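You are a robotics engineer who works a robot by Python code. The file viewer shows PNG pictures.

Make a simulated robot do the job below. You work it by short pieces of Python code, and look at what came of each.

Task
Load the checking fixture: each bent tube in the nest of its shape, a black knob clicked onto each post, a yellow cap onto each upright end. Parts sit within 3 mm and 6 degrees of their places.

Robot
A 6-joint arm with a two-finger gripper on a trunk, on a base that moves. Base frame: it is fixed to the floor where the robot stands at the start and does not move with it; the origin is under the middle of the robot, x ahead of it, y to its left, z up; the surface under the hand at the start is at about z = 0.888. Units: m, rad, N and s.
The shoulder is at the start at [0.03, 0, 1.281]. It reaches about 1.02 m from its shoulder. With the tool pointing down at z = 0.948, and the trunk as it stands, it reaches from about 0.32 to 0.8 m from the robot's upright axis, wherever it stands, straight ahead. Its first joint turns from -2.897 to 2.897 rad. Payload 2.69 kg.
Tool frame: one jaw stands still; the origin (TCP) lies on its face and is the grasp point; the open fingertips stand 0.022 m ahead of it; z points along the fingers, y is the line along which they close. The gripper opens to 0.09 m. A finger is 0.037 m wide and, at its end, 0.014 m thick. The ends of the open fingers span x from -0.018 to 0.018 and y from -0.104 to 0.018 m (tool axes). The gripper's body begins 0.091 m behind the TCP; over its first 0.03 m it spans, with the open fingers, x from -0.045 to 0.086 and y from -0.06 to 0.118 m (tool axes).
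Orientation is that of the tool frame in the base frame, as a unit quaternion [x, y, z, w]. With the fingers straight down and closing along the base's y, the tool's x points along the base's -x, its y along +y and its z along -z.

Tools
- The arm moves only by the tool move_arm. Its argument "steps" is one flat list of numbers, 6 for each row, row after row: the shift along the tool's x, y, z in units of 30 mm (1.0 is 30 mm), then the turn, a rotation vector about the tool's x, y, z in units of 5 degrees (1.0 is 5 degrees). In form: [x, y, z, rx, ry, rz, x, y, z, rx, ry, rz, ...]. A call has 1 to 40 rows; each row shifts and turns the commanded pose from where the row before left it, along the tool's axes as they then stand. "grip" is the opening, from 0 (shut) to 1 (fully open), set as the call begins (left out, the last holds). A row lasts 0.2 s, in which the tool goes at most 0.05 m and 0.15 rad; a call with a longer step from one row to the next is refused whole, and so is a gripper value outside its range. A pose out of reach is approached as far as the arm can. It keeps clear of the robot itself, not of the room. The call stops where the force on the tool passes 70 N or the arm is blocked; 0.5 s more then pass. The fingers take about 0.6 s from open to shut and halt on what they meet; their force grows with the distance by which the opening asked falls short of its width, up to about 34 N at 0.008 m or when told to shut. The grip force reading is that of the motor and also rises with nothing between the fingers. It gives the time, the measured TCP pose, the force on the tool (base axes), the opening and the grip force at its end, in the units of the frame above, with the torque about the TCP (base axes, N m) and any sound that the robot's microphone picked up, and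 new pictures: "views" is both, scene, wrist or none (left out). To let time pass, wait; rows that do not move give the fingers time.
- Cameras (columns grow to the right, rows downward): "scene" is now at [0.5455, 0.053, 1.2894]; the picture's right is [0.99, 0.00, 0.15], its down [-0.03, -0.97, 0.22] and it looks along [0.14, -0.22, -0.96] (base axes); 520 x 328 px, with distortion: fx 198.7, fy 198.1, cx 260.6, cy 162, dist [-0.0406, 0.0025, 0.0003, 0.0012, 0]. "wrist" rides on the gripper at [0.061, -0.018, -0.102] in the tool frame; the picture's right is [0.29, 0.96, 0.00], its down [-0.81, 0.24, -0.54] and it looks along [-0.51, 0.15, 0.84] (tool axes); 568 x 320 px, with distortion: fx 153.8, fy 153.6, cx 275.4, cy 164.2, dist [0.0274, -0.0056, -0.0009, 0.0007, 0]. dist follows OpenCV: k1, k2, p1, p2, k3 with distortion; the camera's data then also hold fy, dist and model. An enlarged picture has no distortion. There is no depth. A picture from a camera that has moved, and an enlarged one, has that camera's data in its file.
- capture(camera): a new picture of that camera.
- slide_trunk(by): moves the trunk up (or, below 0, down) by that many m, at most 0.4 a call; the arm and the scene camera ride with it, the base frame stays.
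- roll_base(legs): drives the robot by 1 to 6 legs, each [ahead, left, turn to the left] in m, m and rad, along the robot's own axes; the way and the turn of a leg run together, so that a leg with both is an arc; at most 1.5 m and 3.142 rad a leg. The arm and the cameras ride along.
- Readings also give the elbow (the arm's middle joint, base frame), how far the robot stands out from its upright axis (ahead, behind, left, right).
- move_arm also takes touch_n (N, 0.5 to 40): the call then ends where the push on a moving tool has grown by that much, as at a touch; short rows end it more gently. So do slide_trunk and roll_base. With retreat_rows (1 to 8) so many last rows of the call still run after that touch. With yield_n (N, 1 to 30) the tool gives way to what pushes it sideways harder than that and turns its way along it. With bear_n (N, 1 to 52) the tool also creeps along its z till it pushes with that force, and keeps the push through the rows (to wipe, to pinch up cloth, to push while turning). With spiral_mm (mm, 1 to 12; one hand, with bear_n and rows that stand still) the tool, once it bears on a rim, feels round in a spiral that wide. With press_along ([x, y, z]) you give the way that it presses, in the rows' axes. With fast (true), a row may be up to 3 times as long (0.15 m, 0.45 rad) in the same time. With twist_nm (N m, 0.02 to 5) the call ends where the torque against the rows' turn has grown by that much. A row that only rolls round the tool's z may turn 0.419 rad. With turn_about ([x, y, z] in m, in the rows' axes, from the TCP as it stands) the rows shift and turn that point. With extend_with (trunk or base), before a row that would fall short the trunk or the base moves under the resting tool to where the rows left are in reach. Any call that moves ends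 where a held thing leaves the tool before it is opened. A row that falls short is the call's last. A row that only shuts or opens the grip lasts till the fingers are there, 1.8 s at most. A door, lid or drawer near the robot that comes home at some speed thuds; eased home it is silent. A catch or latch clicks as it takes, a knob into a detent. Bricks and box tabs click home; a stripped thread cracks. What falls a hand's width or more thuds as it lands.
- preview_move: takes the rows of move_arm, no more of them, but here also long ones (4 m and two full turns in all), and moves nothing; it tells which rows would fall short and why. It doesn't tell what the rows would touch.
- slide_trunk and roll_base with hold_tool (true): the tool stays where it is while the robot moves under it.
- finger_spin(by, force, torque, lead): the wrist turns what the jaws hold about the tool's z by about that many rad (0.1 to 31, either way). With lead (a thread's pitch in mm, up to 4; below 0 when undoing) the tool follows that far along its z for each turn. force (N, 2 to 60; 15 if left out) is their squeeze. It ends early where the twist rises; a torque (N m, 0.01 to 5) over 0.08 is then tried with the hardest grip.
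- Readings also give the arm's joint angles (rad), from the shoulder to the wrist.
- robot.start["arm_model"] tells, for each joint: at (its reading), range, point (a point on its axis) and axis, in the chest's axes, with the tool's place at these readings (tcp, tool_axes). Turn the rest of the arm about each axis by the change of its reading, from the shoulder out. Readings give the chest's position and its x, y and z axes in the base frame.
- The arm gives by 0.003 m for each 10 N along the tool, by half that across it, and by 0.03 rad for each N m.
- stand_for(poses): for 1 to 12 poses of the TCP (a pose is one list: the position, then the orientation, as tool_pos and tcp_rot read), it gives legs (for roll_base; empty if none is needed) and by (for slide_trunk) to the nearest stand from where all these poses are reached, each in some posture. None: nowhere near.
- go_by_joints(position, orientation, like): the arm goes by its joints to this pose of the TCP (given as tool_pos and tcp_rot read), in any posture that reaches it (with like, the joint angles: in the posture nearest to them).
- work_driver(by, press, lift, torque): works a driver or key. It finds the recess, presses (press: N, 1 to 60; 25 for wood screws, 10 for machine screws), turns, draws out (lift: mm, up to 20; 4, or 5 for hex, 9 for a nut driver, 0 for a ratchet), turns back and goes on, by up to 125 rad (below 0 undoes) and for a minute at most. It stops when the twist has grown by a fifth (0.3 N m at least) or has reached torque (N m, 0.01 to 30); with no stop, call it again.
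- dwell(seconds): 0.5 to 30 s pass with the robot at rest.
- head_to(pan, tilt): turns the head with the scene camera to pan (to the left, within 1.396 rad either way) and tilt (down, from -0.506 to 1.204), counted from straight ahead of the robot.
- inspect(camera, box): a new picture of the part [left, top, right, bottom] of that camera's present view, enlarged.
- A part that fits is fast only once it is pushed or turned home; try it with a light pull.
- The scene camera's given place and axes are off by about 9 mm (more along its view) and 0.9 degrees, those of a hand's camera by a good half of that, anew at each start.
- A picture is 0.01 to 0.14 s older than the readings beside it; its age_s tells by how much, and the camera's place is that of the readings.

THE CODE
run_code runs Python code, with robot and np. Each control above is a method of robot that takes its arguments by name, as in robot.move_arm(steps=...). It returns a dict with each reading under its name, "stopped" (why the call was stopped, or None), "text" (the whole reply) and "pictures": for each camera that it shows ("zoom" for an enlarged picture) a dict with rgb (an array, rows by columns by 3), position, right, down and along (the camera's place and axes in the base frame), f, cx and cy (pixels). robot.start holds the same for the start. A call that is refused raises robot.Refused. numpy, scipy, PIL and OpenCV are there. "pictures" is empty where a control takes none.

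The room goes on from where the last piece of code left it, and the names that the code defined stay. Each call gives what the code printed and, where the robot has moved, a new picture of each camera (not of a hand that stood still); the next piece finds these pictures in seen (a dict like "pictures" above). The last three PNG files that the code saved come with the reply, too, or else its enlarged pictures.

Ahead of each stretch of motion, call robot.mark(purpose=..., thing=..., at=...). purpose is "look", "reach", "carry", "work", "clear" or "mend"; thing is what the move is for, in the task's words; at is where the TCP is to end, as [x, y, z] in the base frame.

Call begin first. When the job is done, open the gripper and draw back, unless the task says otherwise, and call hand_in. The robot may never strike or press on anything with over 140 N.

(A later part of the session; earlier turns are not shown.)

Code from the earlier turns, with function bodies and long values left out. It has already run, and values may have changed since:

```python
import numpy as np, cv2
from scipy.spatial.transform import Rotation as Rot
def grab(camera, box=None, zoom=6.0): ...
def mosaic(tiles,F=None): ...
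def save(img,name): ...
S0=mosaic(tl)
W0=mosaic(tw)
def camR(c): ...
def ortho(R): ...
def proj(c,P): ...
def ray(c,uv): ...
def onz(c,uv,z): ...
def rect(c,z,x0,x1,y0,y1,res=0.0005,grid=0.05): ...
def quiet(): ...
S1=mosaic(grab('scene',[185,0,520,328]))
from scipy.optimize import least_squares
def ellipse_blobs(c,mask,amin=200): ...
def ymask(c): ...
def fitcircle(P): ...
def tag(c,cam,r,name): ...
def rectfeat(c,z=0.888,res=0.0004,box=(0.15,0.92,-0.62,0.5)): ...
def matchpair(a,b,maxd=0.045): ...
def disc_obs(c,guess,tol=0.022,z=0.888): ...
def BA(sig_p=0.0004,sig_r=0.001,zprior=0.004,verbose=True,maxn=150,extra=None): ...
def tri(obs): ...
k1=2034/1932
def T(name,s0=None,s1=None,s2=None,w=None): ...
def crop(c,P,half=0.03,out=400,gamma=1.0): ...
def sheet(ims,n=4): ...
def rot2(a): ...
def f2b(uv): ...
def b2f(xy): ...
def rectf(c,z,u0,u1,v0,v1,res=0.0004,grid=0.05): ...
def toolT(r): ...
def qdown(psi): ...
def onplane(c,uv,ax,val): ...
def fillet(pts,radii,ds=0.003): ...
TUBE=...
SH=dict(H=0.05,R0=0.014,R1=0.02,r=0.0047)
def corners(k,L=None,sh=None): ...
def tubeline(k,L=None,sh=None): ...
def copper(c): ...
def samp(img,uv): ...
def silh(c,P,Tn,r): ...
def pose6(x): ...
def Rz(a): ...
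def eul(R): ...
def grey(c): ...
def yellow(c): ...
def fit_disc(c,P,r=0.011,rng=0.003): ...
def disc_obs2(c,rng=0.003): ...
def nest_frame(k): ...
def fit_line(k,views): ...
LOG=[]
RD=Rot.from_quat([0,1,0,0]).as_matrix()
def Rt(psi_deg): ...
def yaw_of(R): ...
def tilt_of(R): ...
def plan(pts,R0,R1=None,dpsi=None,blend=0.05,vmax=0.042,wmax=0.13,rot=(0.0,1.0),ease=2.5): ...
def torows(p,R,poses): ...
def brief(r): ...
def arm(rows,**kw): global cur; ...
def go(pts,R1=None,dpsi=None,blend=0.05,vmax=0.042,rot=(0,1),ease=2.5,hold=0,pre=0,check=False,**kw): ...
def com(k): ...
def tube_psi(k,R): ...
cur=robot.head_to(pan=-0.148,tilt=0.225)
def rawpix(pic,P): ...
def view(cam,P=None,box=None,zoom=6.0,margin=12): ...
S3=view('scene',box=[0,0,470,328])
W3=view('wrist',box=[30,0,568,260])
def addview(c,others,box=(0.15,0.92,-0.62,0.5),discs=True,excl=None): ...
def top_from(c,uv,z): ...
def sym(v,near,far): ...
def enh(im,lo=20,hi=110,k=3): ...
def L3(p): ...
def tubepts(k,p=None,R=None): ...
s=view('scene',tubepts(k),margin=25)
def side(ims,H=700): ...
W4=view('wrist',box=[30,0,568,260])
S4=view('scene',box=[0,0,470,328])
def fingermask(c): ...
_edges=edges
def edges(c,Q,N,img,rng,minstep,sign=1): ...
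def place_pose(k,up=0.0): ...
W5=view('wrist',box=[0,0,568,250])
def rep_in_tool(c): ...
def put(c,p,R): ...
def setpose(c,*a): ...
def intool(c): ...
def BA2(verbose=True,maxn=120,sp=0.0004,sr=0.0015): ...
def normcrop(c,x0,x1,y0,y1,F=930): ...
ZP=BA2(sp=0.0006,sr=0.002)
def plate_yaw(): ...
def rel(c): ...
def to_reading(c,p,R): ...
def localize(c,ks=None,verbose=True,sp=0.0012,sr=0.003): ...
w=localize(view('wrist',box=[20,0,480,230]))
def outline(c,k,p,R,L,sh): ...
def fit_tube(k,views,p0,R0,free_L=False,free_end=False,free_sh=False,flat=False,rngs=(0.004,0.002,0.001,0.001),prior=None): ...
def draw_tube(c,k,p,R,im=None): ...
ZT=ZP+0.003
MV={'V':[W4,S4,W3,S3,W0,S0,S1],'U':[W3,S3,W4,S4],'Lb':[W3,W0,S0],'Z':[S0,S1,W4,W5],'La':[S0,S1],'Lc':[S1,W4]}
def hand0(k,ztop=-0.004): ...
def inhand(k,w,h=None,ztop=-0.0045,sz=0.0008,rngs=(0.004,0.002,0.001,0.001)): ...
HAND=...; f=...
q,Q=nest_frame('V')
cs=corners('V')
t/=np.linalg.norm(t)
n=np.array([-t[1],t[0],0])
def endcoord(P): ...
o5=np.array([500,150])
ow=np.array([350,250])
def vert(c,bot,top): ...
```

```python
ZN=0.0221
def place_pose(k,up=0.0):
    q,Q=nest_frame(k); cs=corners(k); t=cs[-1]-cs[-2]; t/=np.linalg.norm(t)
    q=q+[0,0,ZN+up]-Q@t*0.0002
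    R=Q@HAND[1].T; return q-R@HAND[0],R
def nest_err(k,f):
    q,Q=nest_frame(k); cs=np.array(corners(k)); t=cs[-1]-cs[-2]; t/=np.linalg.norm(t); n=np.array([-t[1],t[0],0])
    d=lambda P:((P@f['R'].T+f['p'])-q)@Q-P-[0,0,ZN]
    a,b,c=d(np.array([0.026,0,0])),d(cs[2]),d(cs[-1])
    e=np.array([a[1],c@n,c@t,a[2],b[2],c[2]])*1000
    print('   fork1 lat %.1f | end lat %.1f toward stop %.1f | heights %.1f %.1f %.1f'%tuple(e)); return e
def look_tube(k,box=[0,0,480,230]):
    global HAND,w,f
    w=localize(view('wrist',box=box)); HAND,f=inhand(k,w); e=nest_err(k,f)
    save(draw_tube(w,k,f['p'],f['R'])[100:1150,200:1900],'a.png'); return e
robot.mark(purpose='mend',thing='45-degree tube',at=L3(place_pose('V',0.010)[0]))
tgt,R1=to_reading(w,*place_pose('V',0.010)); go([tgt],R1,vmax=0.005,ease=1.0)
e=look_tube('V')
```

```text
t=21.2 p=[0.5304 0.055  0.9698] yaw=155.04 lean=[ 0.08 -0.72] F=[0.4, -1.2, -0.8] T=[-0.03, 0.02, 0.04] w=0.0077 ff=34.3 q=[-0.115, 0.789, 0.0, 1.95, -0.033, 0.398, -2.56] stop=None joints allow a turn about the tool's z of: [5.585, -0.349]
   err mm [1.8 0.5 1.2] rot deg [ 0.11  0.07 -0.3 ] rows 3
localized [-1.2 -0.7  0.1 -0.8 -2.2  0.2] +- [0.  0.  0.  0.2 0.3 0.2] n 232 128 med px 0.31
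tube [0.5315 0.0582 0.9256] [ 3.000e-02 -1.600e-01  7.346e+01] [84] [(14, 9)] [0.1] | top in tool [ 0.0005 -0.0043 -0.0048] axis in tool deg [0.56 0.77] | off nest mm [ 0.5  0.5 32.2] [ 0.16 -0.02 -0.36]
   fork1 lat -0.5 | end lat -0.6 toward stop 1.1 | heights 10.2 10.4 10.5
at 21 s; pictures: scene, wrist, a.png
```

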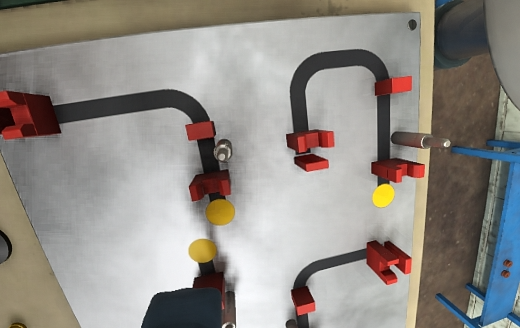

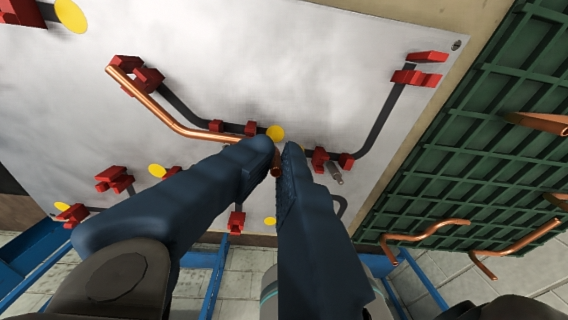

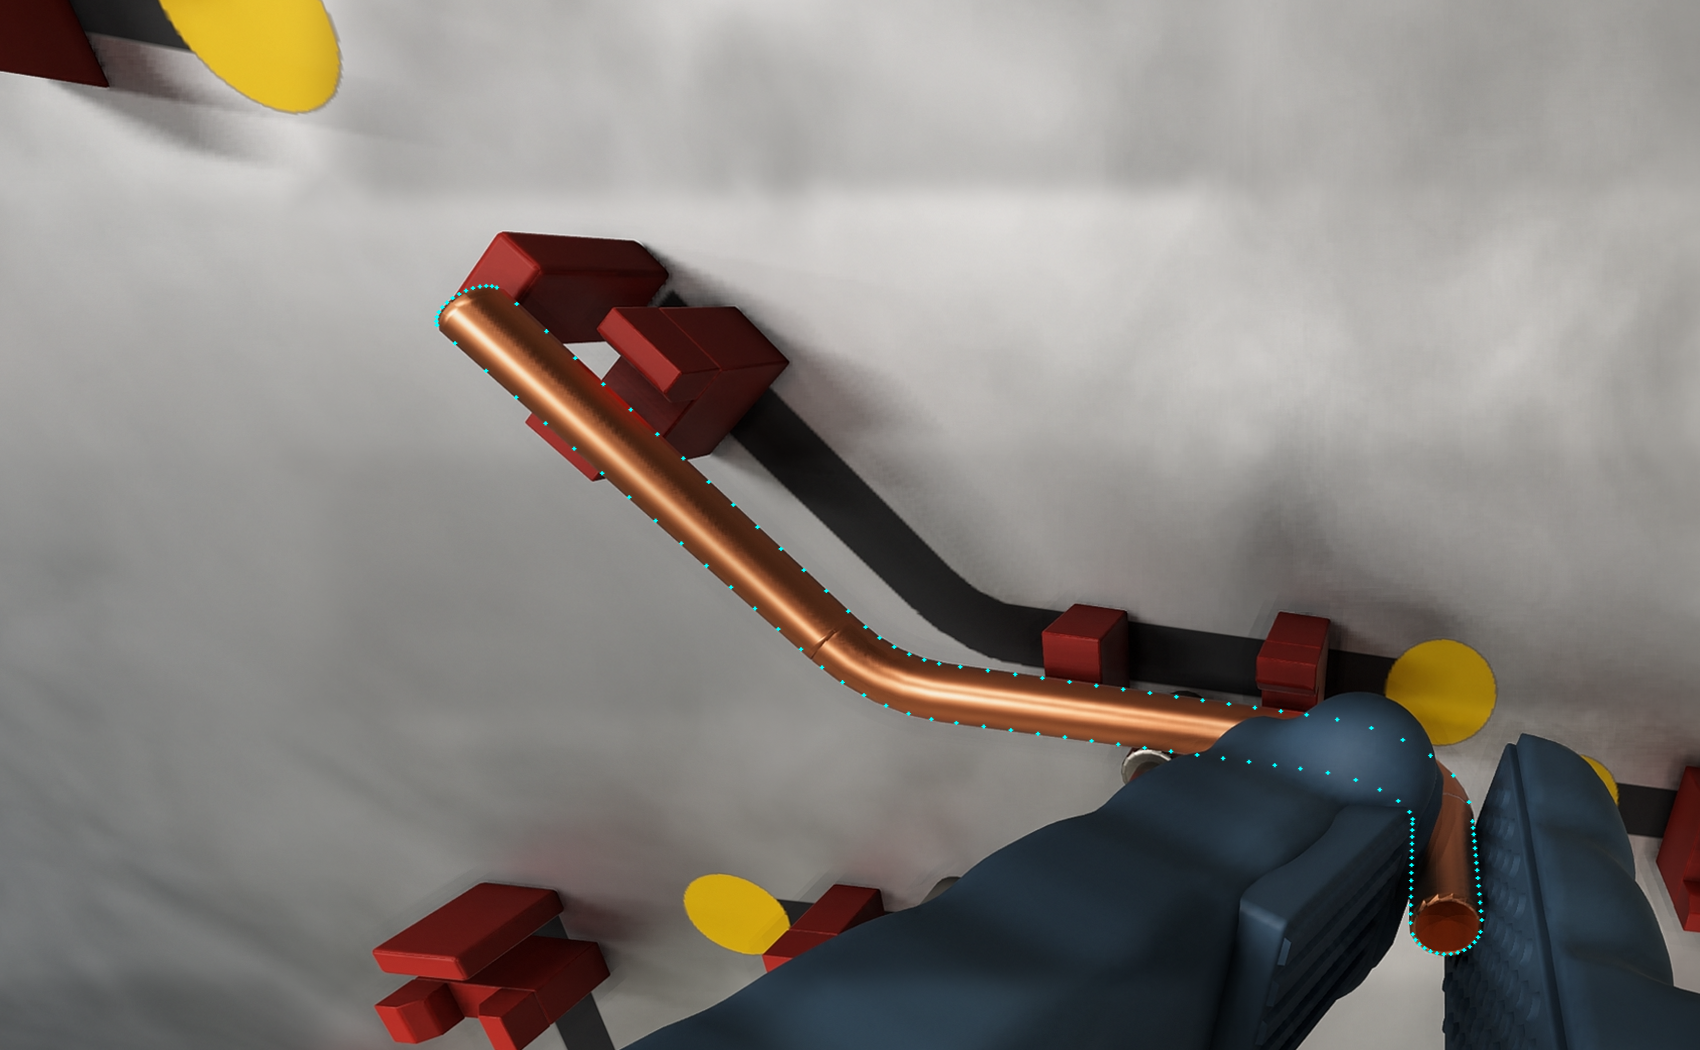

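```python
def lower_tube(k,e):
    h=float(np.mean(e[3:]))/1000
    tgt,R1=to_reading(w,*place_pose(k,-0.0008)); p,R=toolT(cur)
    robot.mark(purpose='carry',thing=NAME[k],at=L3(tgt))
    mid=tgt+[0,0,h+0.0008-min(0.004,max(0.001,h-0.009))]
    rows=torows(p,R,[(mid,R1)]+[(mid+(tgt-mid)*s,R1) for s in np.linspace(0,1,max(3,int(np.ceil((mid-tgt)[2]/0.004))+1))[1:]])
    arm(rows,touch_n=3)
NAME={'V':'45-degree tube','U':'U-shaped tube','Z':'Z-shaped tube','La':'long L-shaped tube','Lb':'right-hand L-shaped tube','Lc':'short L-shaped tube'}
lower_tube('V',e); e=look_tube('V')
```

```text
t=22.8 p=[0.5289 0.0535 0.9604] yaw=155.51 lean=[ 0.19 -0.74] F=[1.5, 0.1, 1.8] T=[-0.01, -0.05, -0.03] w=0.0077 ff=34.1 q=[-0.113, 0.81, 0.0, 1.95, -0.033, 0.379, -2.569] stop=stopped in row 4: the force on the tool changed by as much as was asked; the commanded pose now lies on the row's line, as far along as the tool got joints allow a turn about the tool's z of: [5.585, -0.349] stopped in row 4: the force on the tool changed by as much as was asked; the commanded pose now lies on the row's line, as far along as the tool got
localized [-0.8 -0.1 -0.4  0.4 -0.3 -0.7] +- [0.1 0.  0.  0.2 0.3 0.2] n 205 114 med px 0.28
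tube [0.5304 0.0574 0.9157] [ 7.000e-02 -4.500e-01  7.375e+01] [76] [(14, 0)] [0.08] | top in tool [ 0.0005 -0.0042 -0.0048] axis in tool deg [0.62 1.01] | off nest mm [-0.7 -0.2 22.3] [ 0.45 -0.06 -0.07]
   fork1 lat 0.6 | end lat -0.0 toward stop -0.6 | heights 0.4 0.9 1.2
at 23 s; pictures: scene, wrist, a.png
```

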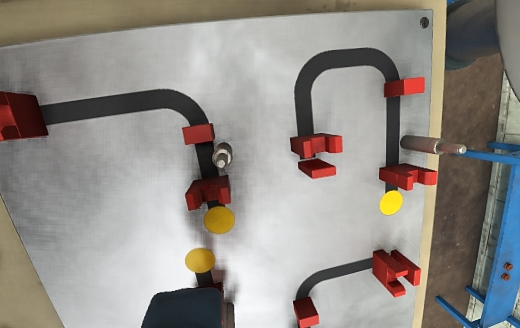

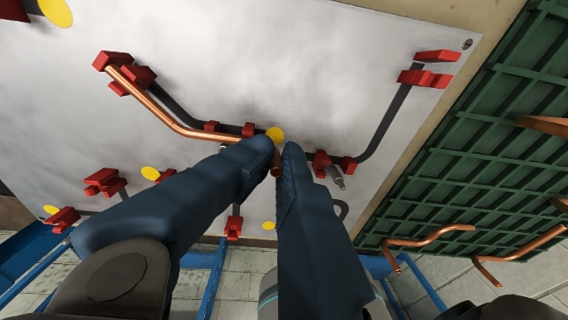

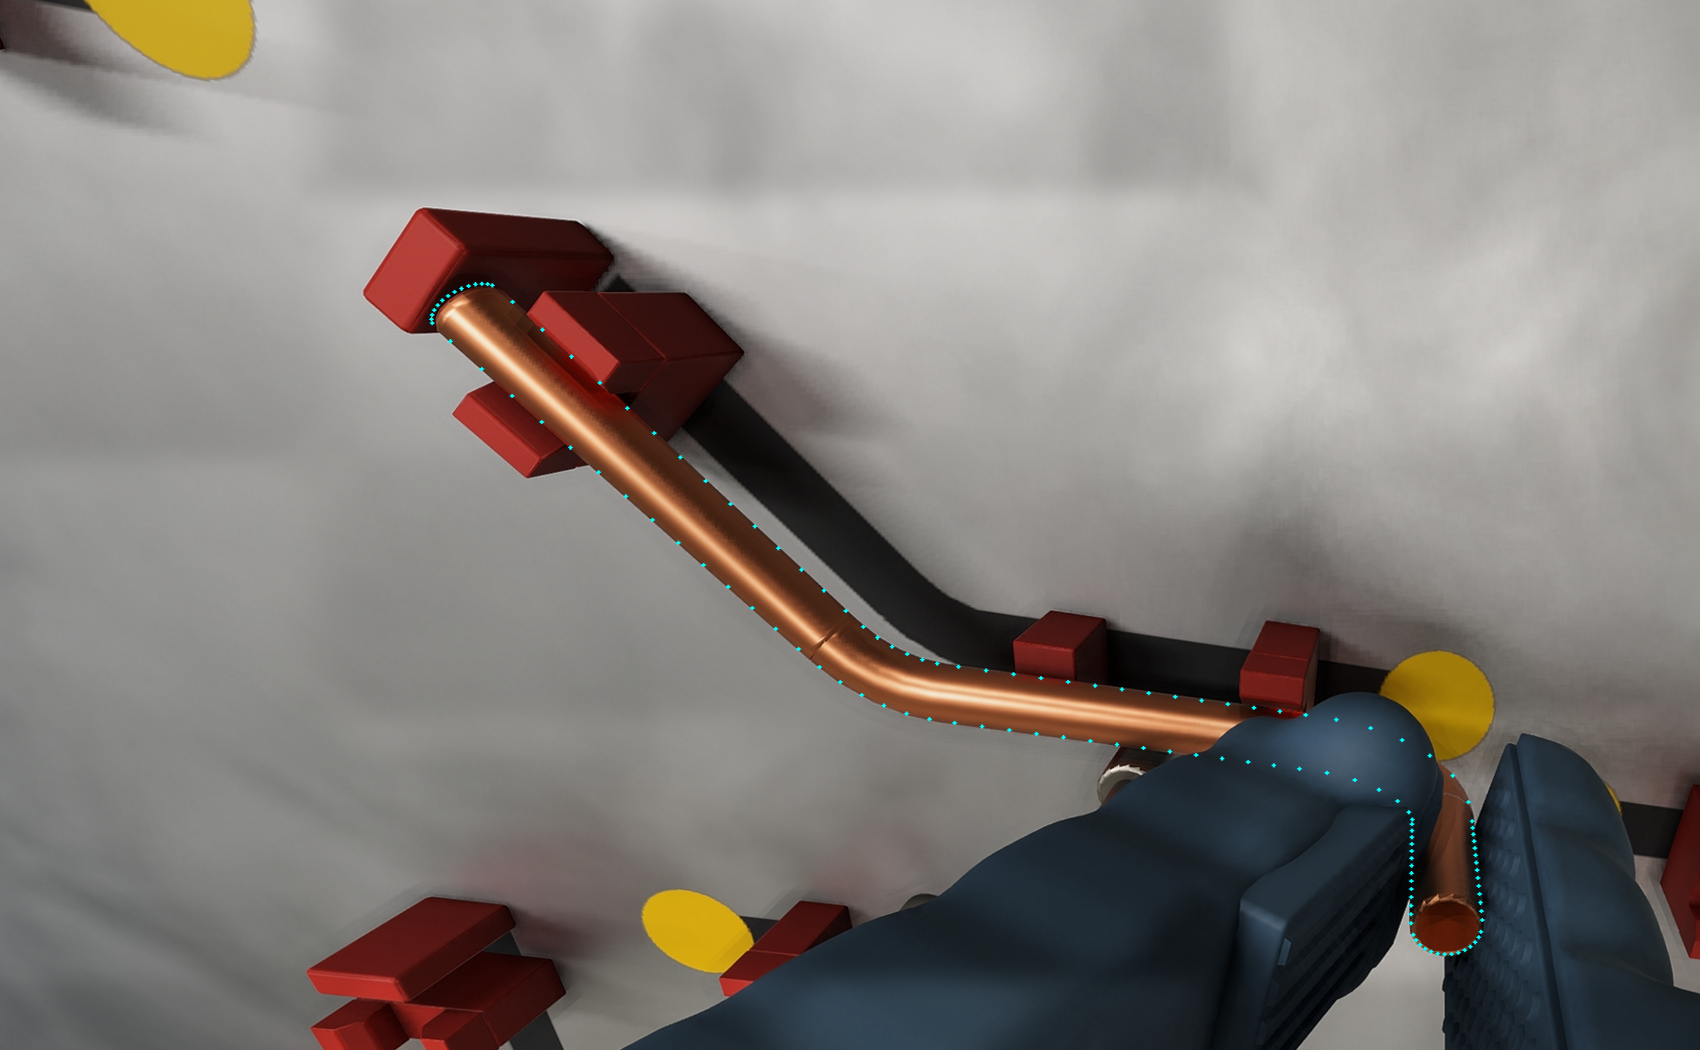

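```python
def pre_tube(k,dpsi=0):
    R1=Rt(tube_psi(k,TUBE[k]['R'])+dpsi); return TUBE[k]['p']+[0,0,SH['H']+0.037]+R1[:,1]*0.006,R1
def release(thing,grip,up=0.045,back=0.0015):
    p,R=toolT(cur); q=p+R[:,1]*back
    robot.mark(purpose='clear',thing=thing,at=L3(q+[0,0,up]))
    return p,R,q
def leave_to(thing,tgt,R1,nxt,grip,zc=1.03,dpsi=None,via=(),rot=(0.15,0.92),back=0.0015,**kw):
    """open, rise clear of the part, and flow on to the next grasp"""
    p,R=toolT(cur); q=p+R[:,1]*back
    robot.mark(purpose='clear',thing=thing,at=L3(q))
    arm([0.]*6+torows(p,R,[(q,R)]),grip=grip)
    robot.mark(purpose='reach',thing=nxt,at=L3(tgt))
    p,R=toolT(cur)
    return go([np.r_[p[:2],zc]]+list(via)+[np.r_[tgt[:2],zc],tgt],R1,dpsi=dpsi,blend=0.03,rot=rot,**kw)
def see_tube(k):
    global w,s,f
    P=tubepts(k); w=view('wrist',P,margin=25); s=view('scene',P[:2],margin=25)
    f=fit_tube(k,[w]+([s] if s else []),TUBE[k]['p'],TUBE[k]['R'],flat=True,rngs=(0.006,0.003,0.0015,0.001),prior=lambda p,R:[(p[2]-ZT)/0.0008])
    p,R=toolT(cur); top=(f['p']+[0,0,SH['H']]-p)@R
    print(k,f['p'].round(4),eul(f['R']),f['n'],f['rim'],f['med'],'moved mm',((f['p']-TUBE[k]['p'])*1000).round(1),'top in tool',top.round(4))
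    save(side([draw_tube(c,k,f['p'],f['R']) for c in (w,s) if c]),'a.png')
    return f['rim'][0][0]>=8 and f['med'][0]<0.3 and np.linalg.norm(top[:2]-[0,-0.006])<0.005
tgt,R1=pre_tube('U'); dpsi=yaw_of(R1)-yaw_of(toolT(cur)[1])%360
leave_to(NAME['V'],tgt,R1,NAME['U'],0.22,dpsi=dpsi)
print(see_tube('U'))
```

```text
t=23.9 p=[0.5269 0.0521 0.9591] yaw=155.51 lean=[ 0.19 -0.74] F=[-0.8, 0.4, -0.2] T=[0.0, 0.03, -0.01] w=0.0194 ff=0.1 q=[-0.11, 0.808, 0.0, 1.955, -0.033, 0.375, -2.573] stop=None joints allow a turn about the tool's z of: [5.585, -0.349]
t=29.9 p=[ 0.5188 -0.1819  0.9837] yaw=8.38 lean=[-0.01  0.11] F=[-0.1, 0.3, 0.1] T=[0.0, 0.02, -0.01] w=0.0194 ff=0.1 q=[0.356, 0.785, 0.0, 1.888, 0.002, 0.466, -0.504] stop=None joints allow a turn about the tool's z of: [3.491, -2.443]
   err mm [1.3 1.  1.4] rot deg [0.11 0.01 0.3 ] rows 25
U [ 0.5183 -0.189   0.8969] [-1.0000e-02 -0.0000e+00 -1.0152e+02] [135, 19] [(14, 0), (0, 0)] [0.08, 0.06] moved mm [-0.1 -0.2  0.6] top in tool [ 0.0016 -0.0071  0.0378]
True
at 30 s; pictures: scene, wrist, a.png
```

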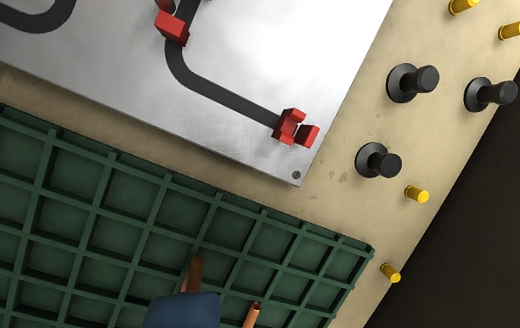

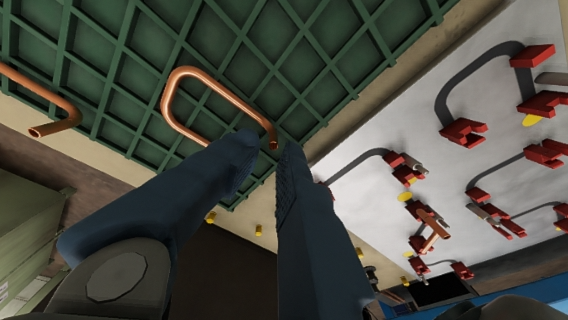

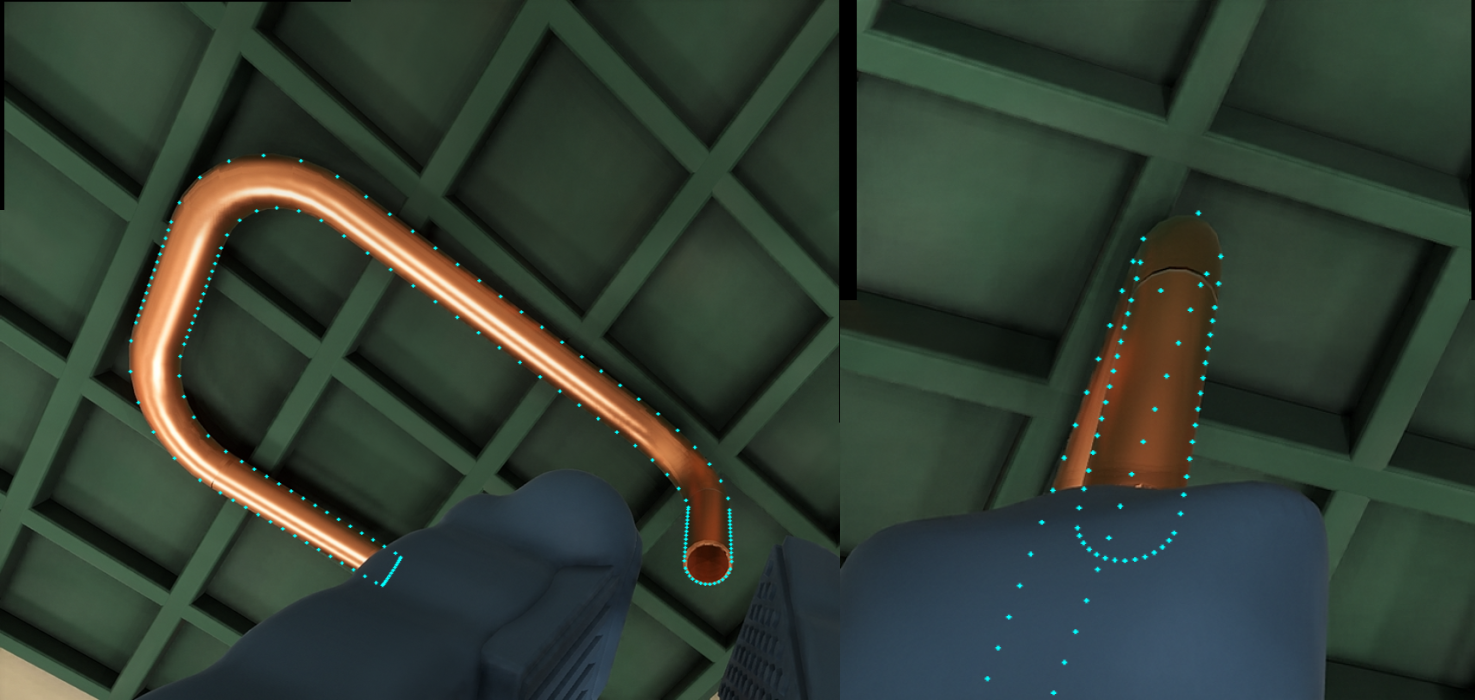

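```python
def grasp_tube(k):
    global HAND,w,f
    TUBE[k]['p'],TUBE[k]['R']=f['p'],f['R']
    p,R=toolT(cur); R1=Rt(yaw_of(R)); tgt=f['p']+[0,0,SH['H']-0.005]+R1[:,1]*0.0062
    robot.mark(purpose='reach',thing=NAME[k],at=L3(tgt))
    go([tgt+[0,0,0.028],tgt],R1,vmax=0.014,ease=1.5,blend=0.008)
    if cur['stopped'] or abs(cur['contact_force'][2])>3: return False
    arm([0.]*6,grip=0.0)
    w=view('wrist',tubepts(k),margin=25); p,R=rel(w)
    HAND,f=inhand(k,w,((TUBE[k]['p']-p)@R+[0,0.0015,0],R.T@TUBE[k]['R']))
    save(side([draw_tube(w,k,f['p'],f['R'])]),'a.png')
    return f['ok'] and 0.006<cur['grip_width']<0.0095
def carry_tube(k,dpsi=None,via=(),rot=(0.15,0.9),zc=1.04,check=False):
    tgt,R1=place_pose(k,0.013); p,R=toolT(cur)
    if dpsi is not None: dpsi=dpsi+((yaw_of(R1)-yaw_of(R)-dpsi+180)%360-180)
    robot.mark(purpose='carry',thing=NAME[k],at=L3(tgt-[0,0,0.013]))
    go([np.r_[p[:2],zc]]+list(via)+[np.r_[tgt[:2],zc],tgt],R1,dpsi=dpsi,blend=0.03,rot=rot,check=check)
    if not check: return look_tube(k)
if grasp_tube('U'): e=carry_tube('U')
```

```text
t=31.4 p=[ 0.5175 -0.1841  0.9406] yaw=8.38 lean=[-0.01  0.11] F=[-0.6, -0.3, 0.4] T=[0.0, -0.01, 0.02] w=0.0194 ff=0.1 q=[0.361, 0.876, 0.0, 1.869, 0.002, 0.396, -0.51] stop=None joints allow a turn about the tool's z of: [3.491, -2.443]
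   err mm [ 0.1 -1.2 -0.3] rot deg [ 0.11  0.01 -0.  ] rows 5
t=31.9 p=[ 0.5184 -0.1835  0.9399] yaw=8.38 lean=[-0.09 -0.35] F=[-0.6, -0.1, 0.8] T=[-0.01, 0.03, -0.02] w=0.0081 ff=33.8 q=[0.358, 0.876, 0.0, 1.873, -0.014, 0.391, -0.49] stop=None mean force: [-0.16, -0.19, 0.06] joints allow a turn about the tool's z of: [3.491, -2.443]
tube [ 0.5194 -0.1885  0.8971] [   0.13   -0.88 -101.43] [115] [(14, 0)] [0.07] | top in tool [-0.0004 -0.0044 -0.0062] axis in tool deg [-0.04  0.53] | off nest mm [ 146.3 -276.3    3.7] [-0.88  0.12  4.75]
t=35.8 p=[0.3723 0.0913 0.973 ] yaw=3.44 lean=[0.1  0.46] F=[0.5, -0.8, -1.0] T=[0.05, -0.02, 0.0] w=0.0081 ff=34.2 q=[-0.258, 0.646, 0.0, 2.402, 0.087, 0.087, 0.11] stop=None joints allow a turn about the tool's z of: [2.967, -3.142]
   err mm [-0.1 -0.7  1.7] rot deg [-0.07 -0.09 -0.19] rows 14
localized [-0.   0.9 -0.2  1.3  0.4  1.3] +- [0.1 0.1 0.1 0.4 0.7 0.3] n 74 127 med px 0.2
tube [0.3732 0.0878 0.9297] [ 9.0000e-02  1.0000e-01 -1.0636e+02] [123] [(14, 0)] [0.11] | top in tool [-0.0006 -0.0045 -0.006 ] axis in tool deg [0.01 0.47] | off nest mm [ 0.   0.  36.3] [ 0.07 -0.12 -0.18]
   fork1 lat -0.1 | end lat 0.1 toward stop -0.2 | heights 14.2 14.0 14.3
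at 36 s; pictures: scene, wrist, a.png
```

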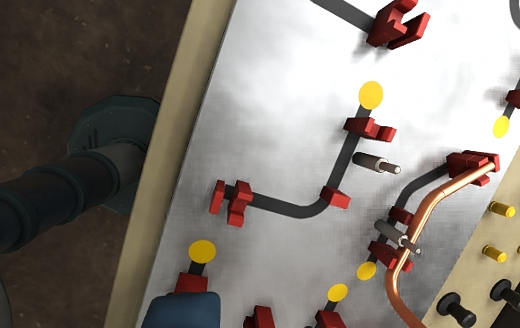

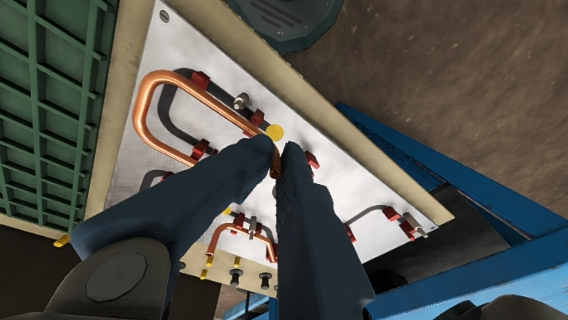

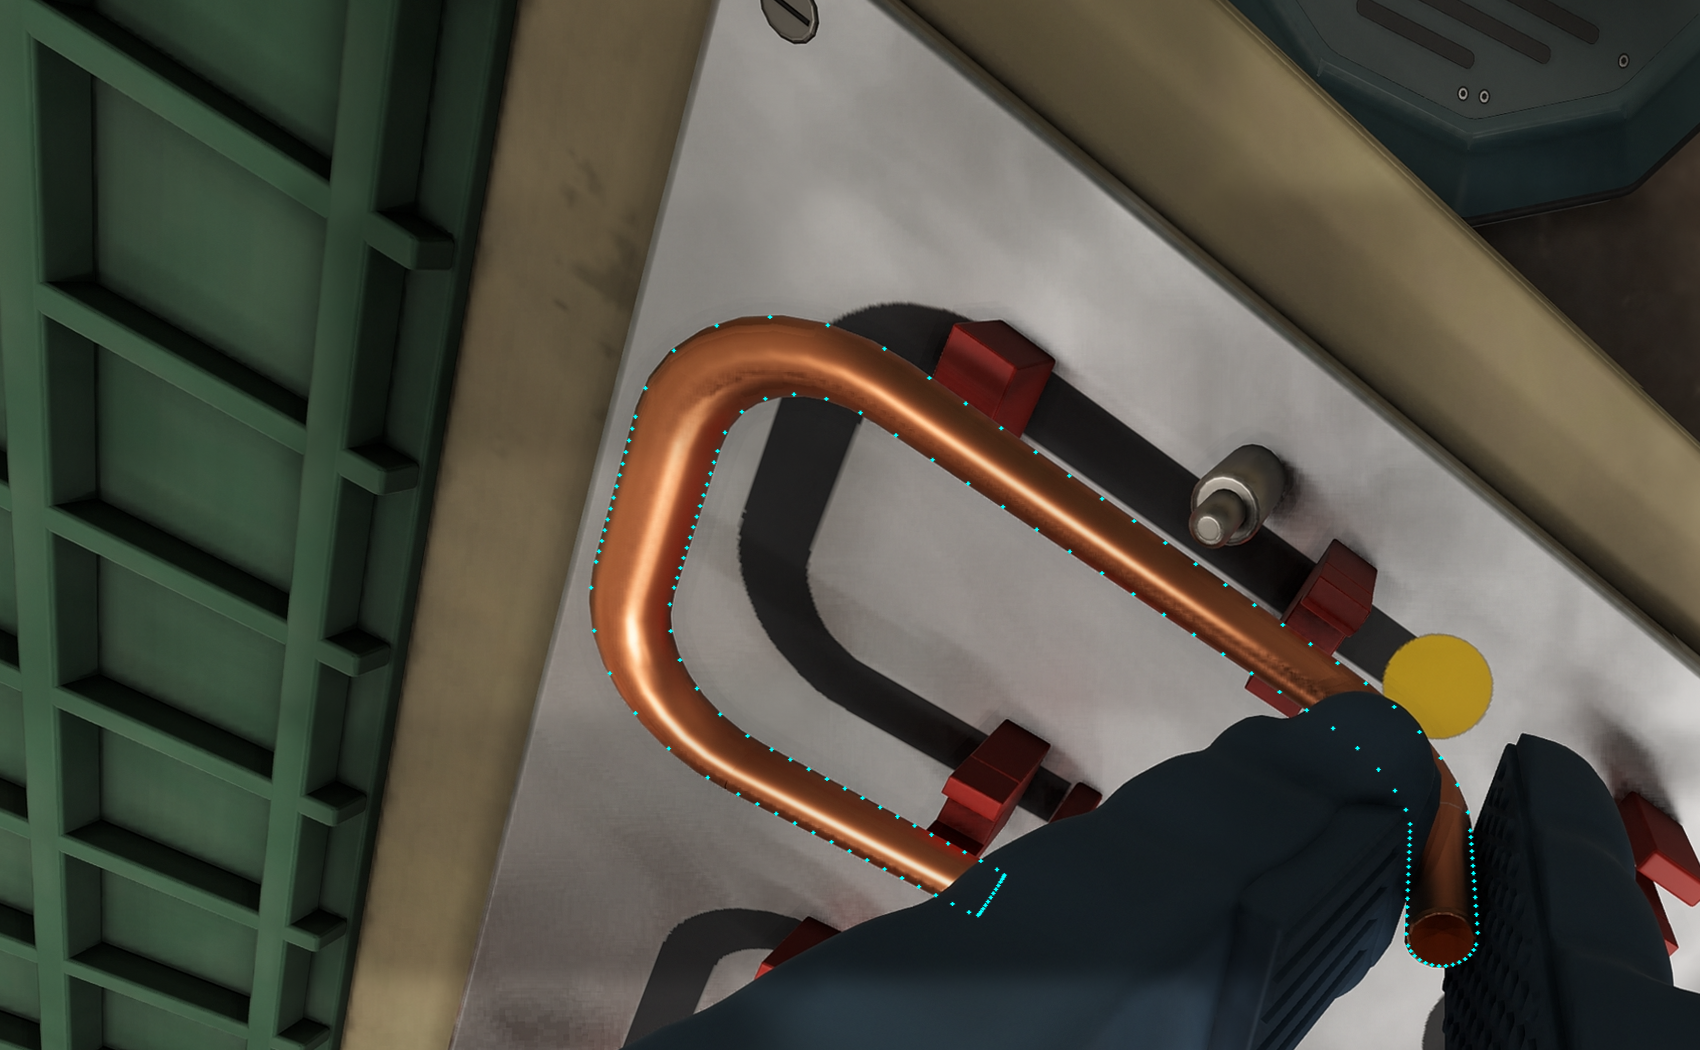

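```python
lower_tube('U',e); e=look_tube('U')
```

```text
t=37.3 p=[0.3727 0.0925 0.9591] yaw=3.44 lean=[0.1  0.35] F=[-0.5, 0.8, 0.9] T=[0.03, 0.0, -0.02] w=0.0081 ff=33.8 q=[-0.257, 0.686, 0.0, 2.391, 0.127, 0.059, 0.068] stop=stopped in row 4: the force on the tool changed by as much as was asked; the commanded pose now lies on the row's line, as far along as the tool got joints allow a turn about the tool's z of: [3.142, -3.142] stopped in row 4: the force on the tool changed by as much as was asked; the commanded pose now lies on the row's line, as far along as the tool got
localized [ 0.1 -0.6  0.   2.9  0.7  0.9] +- [0.1 0.1 0.1 0.4 0.6 0.3] n 80 97 med px 0.18
tube [0.3738 0.0874 0.916 ] [ 1.2000e-01  1.0000e-02 -1.0642e+02] [118] [(14, 0)] [0.1] | top in tool [-0.0007 -0.0045 -0.0059] axis in tool deg [0.02 0.54] | off nest mm [ 0.6 -0.3 22.5] [-0.02 -0.11 -0.25]
   fork1 lat 0.6 | end lat -0.5 toward stop -0.4 | heights 0.4 0.4 0.6
at 37 s; pictures: scene, wrist, a.png
```

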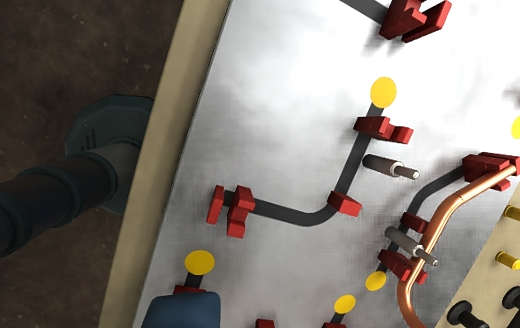

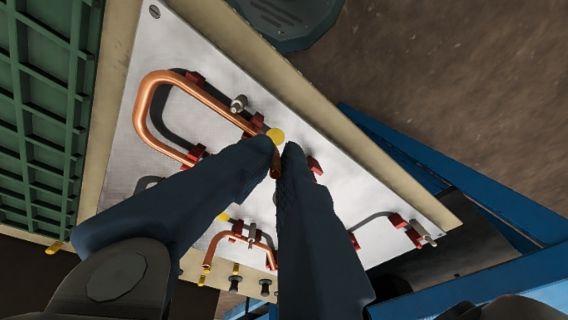

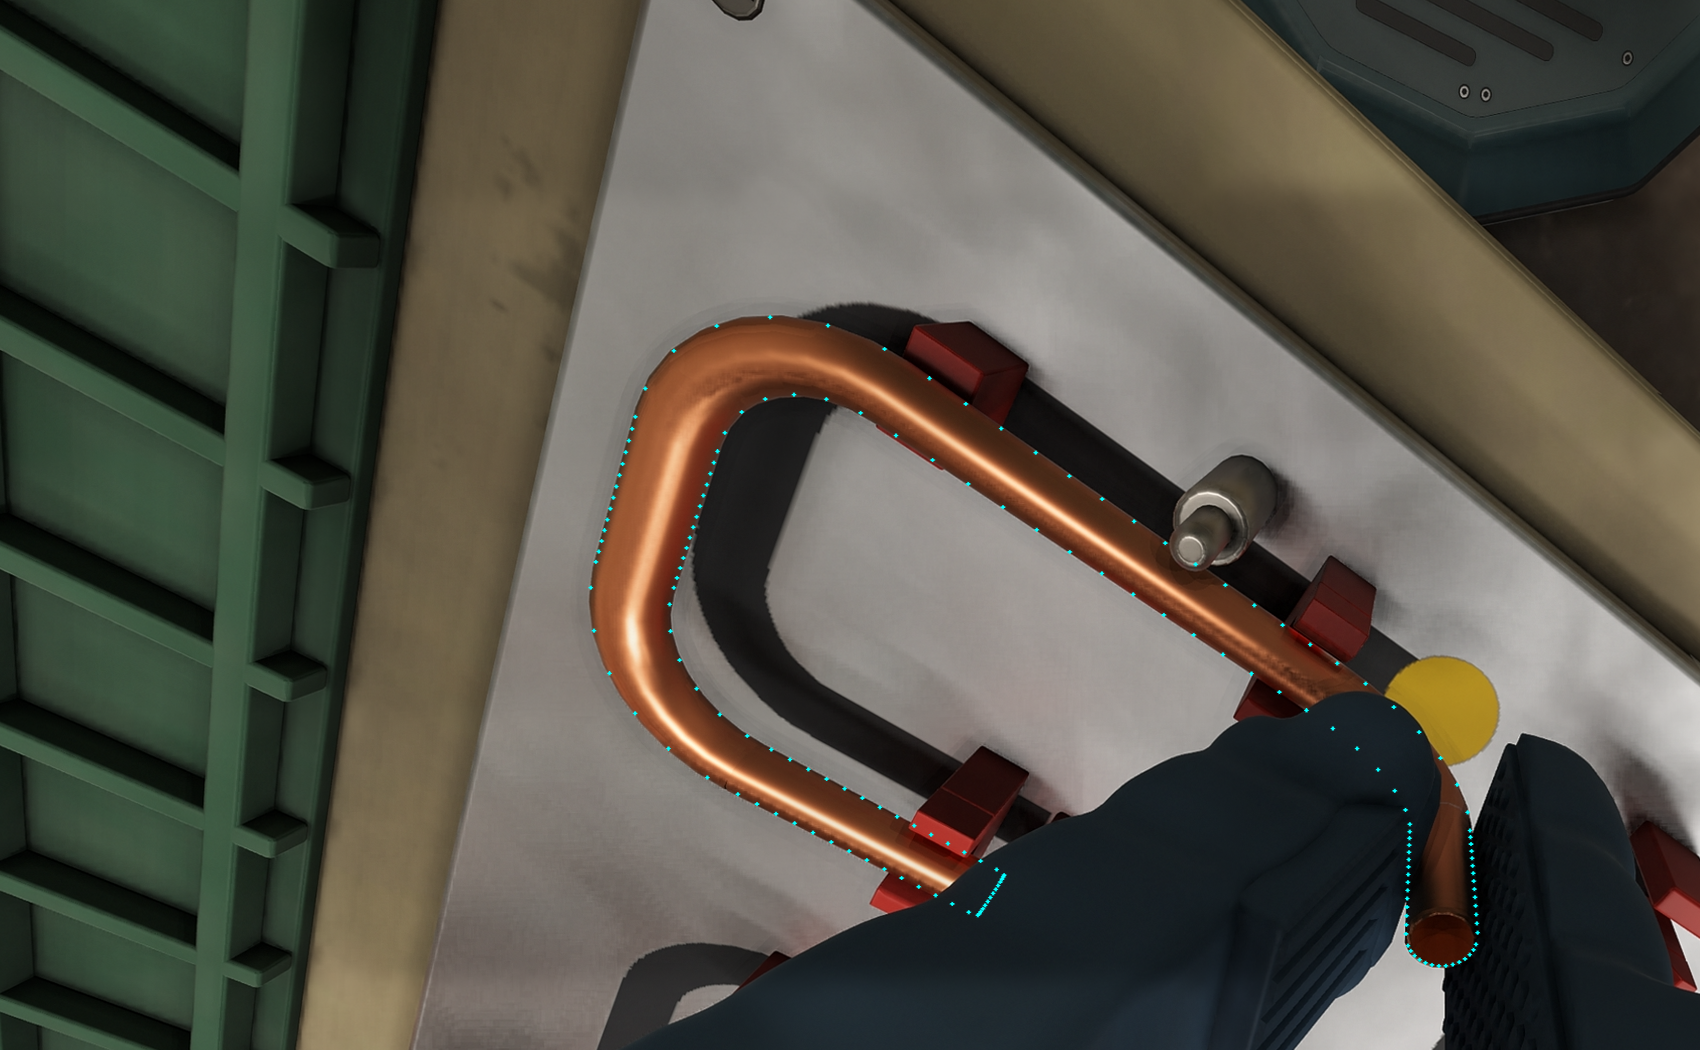

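```python
k='Lb'; tgt,R1=pre_tube(k)
leave_to(NAME['U'],tgt,R1,NAME[k],0.22)
if see_tube(k) and grasp_tube(k): e=carry_tube(k)
```

```text
t=38.6 p=[0.3715 0.0933 0.9589] yaw=3.44 lean=[-0.01  0.34] F=[0.6, -0.2, 0.4] T=[-0.02, -0.03, 0.0] w=0.0198 ff=0.2 q=[-0.26, 0.686, 0.0, 2.393, 0.122, 0.058, 0.077] stop=None joints allow a turn about the tool's z of: [3.142, -3.142]
t=43.2 p=[ 0.6078 -0.385   0.9788] yaw=-30.49 lean=[0.03 0.11] F=[-0.1, -0.7, 0.3] T=[0.03, 0.03, -0.03] w=0.0198 ff=0.0 q=[0.588, 1.093, 0.0, 1.182, 0.002, 0.864, -0.056] stop=None joints allow a turn about the tool's z of: [2.967, -2.967]
   err mm [ 2.9  0.4 -1.9] rot deg [ 0.11 -0.03  0.54] rows 18
Lb [ 0.6027 -0.3903  0.8957] [ 1.0000e-02  0.0000e+00 -1.0626e+02] [122, 41] [(14, 14), (0, 0)] [0.13, 0.31] moved mm [0.9 0.2 1. ] top in tool [ 0.0017 -0.0072  0.0341]
t=44.5 p=[ 0.6065 -0.3839  0.941 ] yaw=-30.49 lean=[0.03 0.11] F=[0.3, 0.9, -0.4] T=[0.02, -0.01, 0.02] w=0.0198 ff=0.0 q=[0.588, 1.154, 0.0, 1.168, 0.002, 0.817, -0.058] stop=None joints allow a turn about the tool's z of: [2.967, -2.967]
   err mm [0.7 1.1 1.3] rot deg [ 0.11 -0.03  0.  ] rows 5
t=45.0 p=[ 0.6071 -0.3825  0.9406] yaw=-31.10 lean=[-0.08  0.14] F=[-0.2, -0.7, -0.4] T=[0.01, 0.01, 0.02] w=0.0082 ff=33.5 q=[0.588, 1.154, 0.0, 1.169, 0.002, 0.819, -0.049] stop=None mean force: [-0.56, 0.63, -0.24] joints allow a turn about the tool's z of: [2.967, -2.967]
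tube [ 0.6046 -0.3868  0.8958] [-6.0000e-02 -1.0200e+00 -1.0627e+02] [109] [(14, 14)] [0.13] | top in tool [ 0.0002 -0.0041 -0.0042] axis in tool deg [0.34 1.08] | off nest mm [ 103.7 -609.3    2.4] [-0.96  0.34 -0.09]
t=50.4 p=[0.4986 0.224  0.9726] yaw=-30.63 lean=[0.27 1.  ] F=[0.5, -1.2, -0.6] T=[0.01, -0.02, 0.0] w=0.0082 ff=34.0 q=[-0.442, 0.799, 0.0, 1.904, 0.035, 0.422, 0.944] stop=None joints allow a turn about the tool's z of: [2.094, -3.84]
   err mm [-4.7 -2.  -0.8] rot deg [-0.11 -0.02  0.38] rows 21
localized [ 0.8  0.9  0.4  2.   0.1 -0.8] +- [0.  0.  0.  0.2 0.3 0.1] n 207 165 med px 0.28
tube [0.4974 0.2212 0.9278] [  -0.37    0.18 -106.17] [90] [(14, 8)] [0.09] | top in tool [-0.0005 -0.0043 -0.0038] axis in tool deg [-0.07  1.01] | off nest mm [-3.5 -1.3 34.4] [0.28 0.31 0.01]
   fork1 lat -3.0 | end lat 2.3 toward stop 3.0 | heights 12.2 11.9 12.5
at 50 s; pictures: scene, wrist, a.png
```

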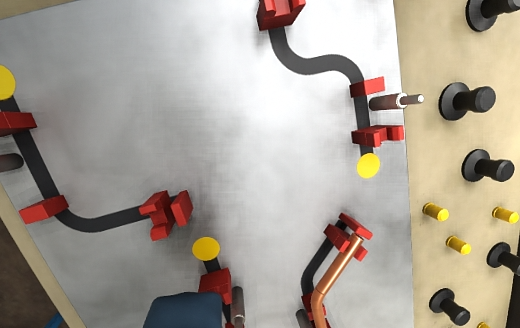

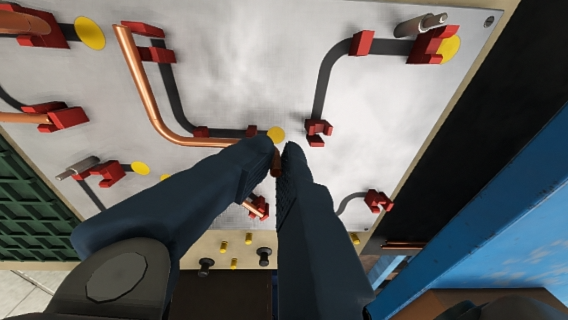

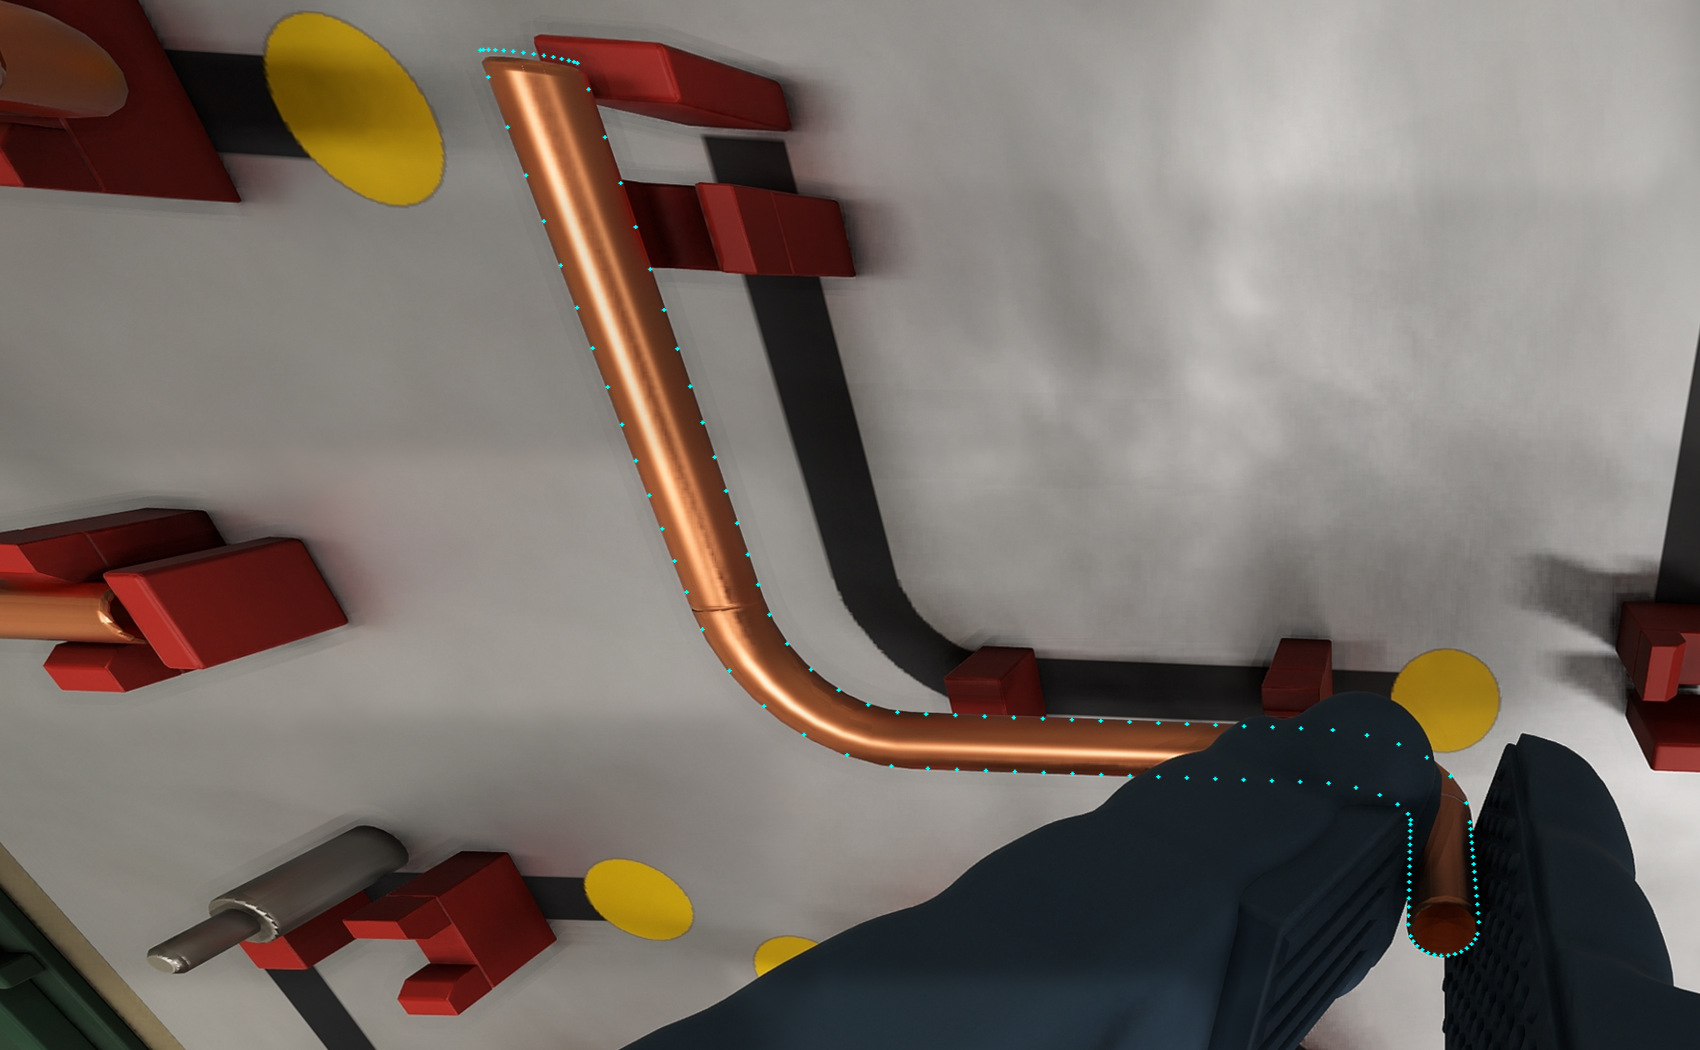

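```python
RC=toolT(cur)[1].copy(); PC=np.eye(3)*np.radians(0.15)**2
def skew(v): return np.array([[0,-v[2],v[1]],[v[2],0,-v[0]],[-v[1],v[0],0]])
def arm(rows,**kw):
    global cur,RC,PC
    p0,_=toolT(cur); R=RC.copy(); d=np.zeros(3)
    cur=robot.move_arm(steps=rows,**kw); LOG.append(cur); brief(cur)
    a=np.array(rows).reshape(-1,6); n=len(a)
    if cur['stopped']:
        import re; m=re.search(r'row (\d+)',cur['stopped']); n=int(m.group(1)) if m else n
    for r in a[:n]: d+=R@r[:3]*0.03; R=R@Rot.from_rotvec(np.radians(r[3:]*5)).as_matrix()
    p1,Rm=toolT(cur); PC=PC+np.eye(3)*np.radians(0.03)**2
    H=np.eye(3); z=Rot.from_matrix(Rm@R.T).as_rotvec(); N=np.eye(3)*np.radians(0.3)**2
    if np.linalg.norm(z)>0.03: PC=PC+np.eye(3)*0.03**2
    if not cur['stopped'] and np.linalg.norm(d)>0.12:
        H=np.vstack([H,-skew(d)]); z=np.r_[z,p1-p0-d]; N=np.diag(np.r_[np.diag(N),[0.0011**2]*3])
    K=PC@H.T@np.linalg.inv(H@PC@H.T+N); RC=Rot.from_rotvec(K@z).as_matrix()@R; PC=(np.eye(3)-K@H)@PC
    return cur
def cmdT(): return toolT(cur)[0],RC
def go(pts,R1=None,dpsi=None,blend=0.05,vmax=0.042,rot=(0,1),ease=2.5,hold=0,pre=0,check=False,**kw):
    p,R=cmdT()
    if dpsi is not None: dpsi=dpsi+((yaw_of(R1)-yaw_of(R)-dpsi+180)%360-180)
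    poses=plan([p]+list(pts),R,R1,dpsi,blend,vmax,0.13,rot,ease)
    rows=[0.]*6*pre+torows(p,R,poses)+[0.]*6*hold
    if check:
        t=robot.preview_move(steps=rows)['text']; print(len(rows)//6,'rows; preview:',t); return
    r=arm(rows,**kw); q,Q=toolT(r); print('   err mm',((q-poses[-1][0])*1000).round(1),'rot deg',np.degrees(Rot.from_matrix(Q@poses[-1][1].T).as_rotvec()).round(2),'rows',len(rows)//6); return r
def lower_tube(k,e):
    h=float(np.mean(e[3:]))/1000
    tgt,R1=to_reading(w,*place_pose(k,-0.001)); p,R=toolT(cur)
    robot.mark(purpose='carry',thing=NAME[k],at=L3(tgt))
    mid=tgt+[0,0,h+0.001-min(0.004,max(0.001,h-0.0105))]
    rows=torows(p,R,[(mid,R1)]+[(mid+(tgt-mid)*s,R1) for s in np.linspace(0,1,max(3,int(np.ceil((mid-tgt)[2]/0.004))+1))[1:]])
    arm(rows,touch_n=3)
lower_tube('Lb',e); e=look_tube('Lb')
```

```text
t=52.0 p=[0.5019 0.2262 0.9614] yaw=-30.85 lean=[0.54 0.68] F=[0.4, 2.3, 0.1] T=[0.07, 0.06, -0.05] w=0.0082 ff=33.6 q=[-0.44, 0.827, 0.0, 1.888, 0.023, 0.407, 0.956] stop=stopped in row 4: the force on the tool changed by as much as was asked; the commanded pose now lies on the row's line, as far along as the tool got joints allow a turn about the tool's z of: [1.92, -3.84] stopped in row 4: the force on the tool changed by as much as was asked; the commanded pose now lies on the row's line, as far along as the tool got
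localized [ 1.4 -1.   0.1  3.6 -0.4  1.1] +- [0.  0.  0.  0.2 0.3 0.1] n 206 151 med px 0.35
tube [0.5013 0.2213 0.9166] [ 6.0000e-02  2.0000e-02 -1.0691e+02] [82] [(14, 0)] [0.1] | top in tool [-0.0002 -0.0043 -0.0042] axis in tool deg [0.02 1.03] | off nest mm [ 0.5 -1.2 23.2] [-0.   -0.06 -0.73]
   fork1 lat 0.4 | end lat -0.1 toward stop 0.6 | heights 1.1 1.1 1.0
at 52 s; pictures: scene, wrist, a.png
```

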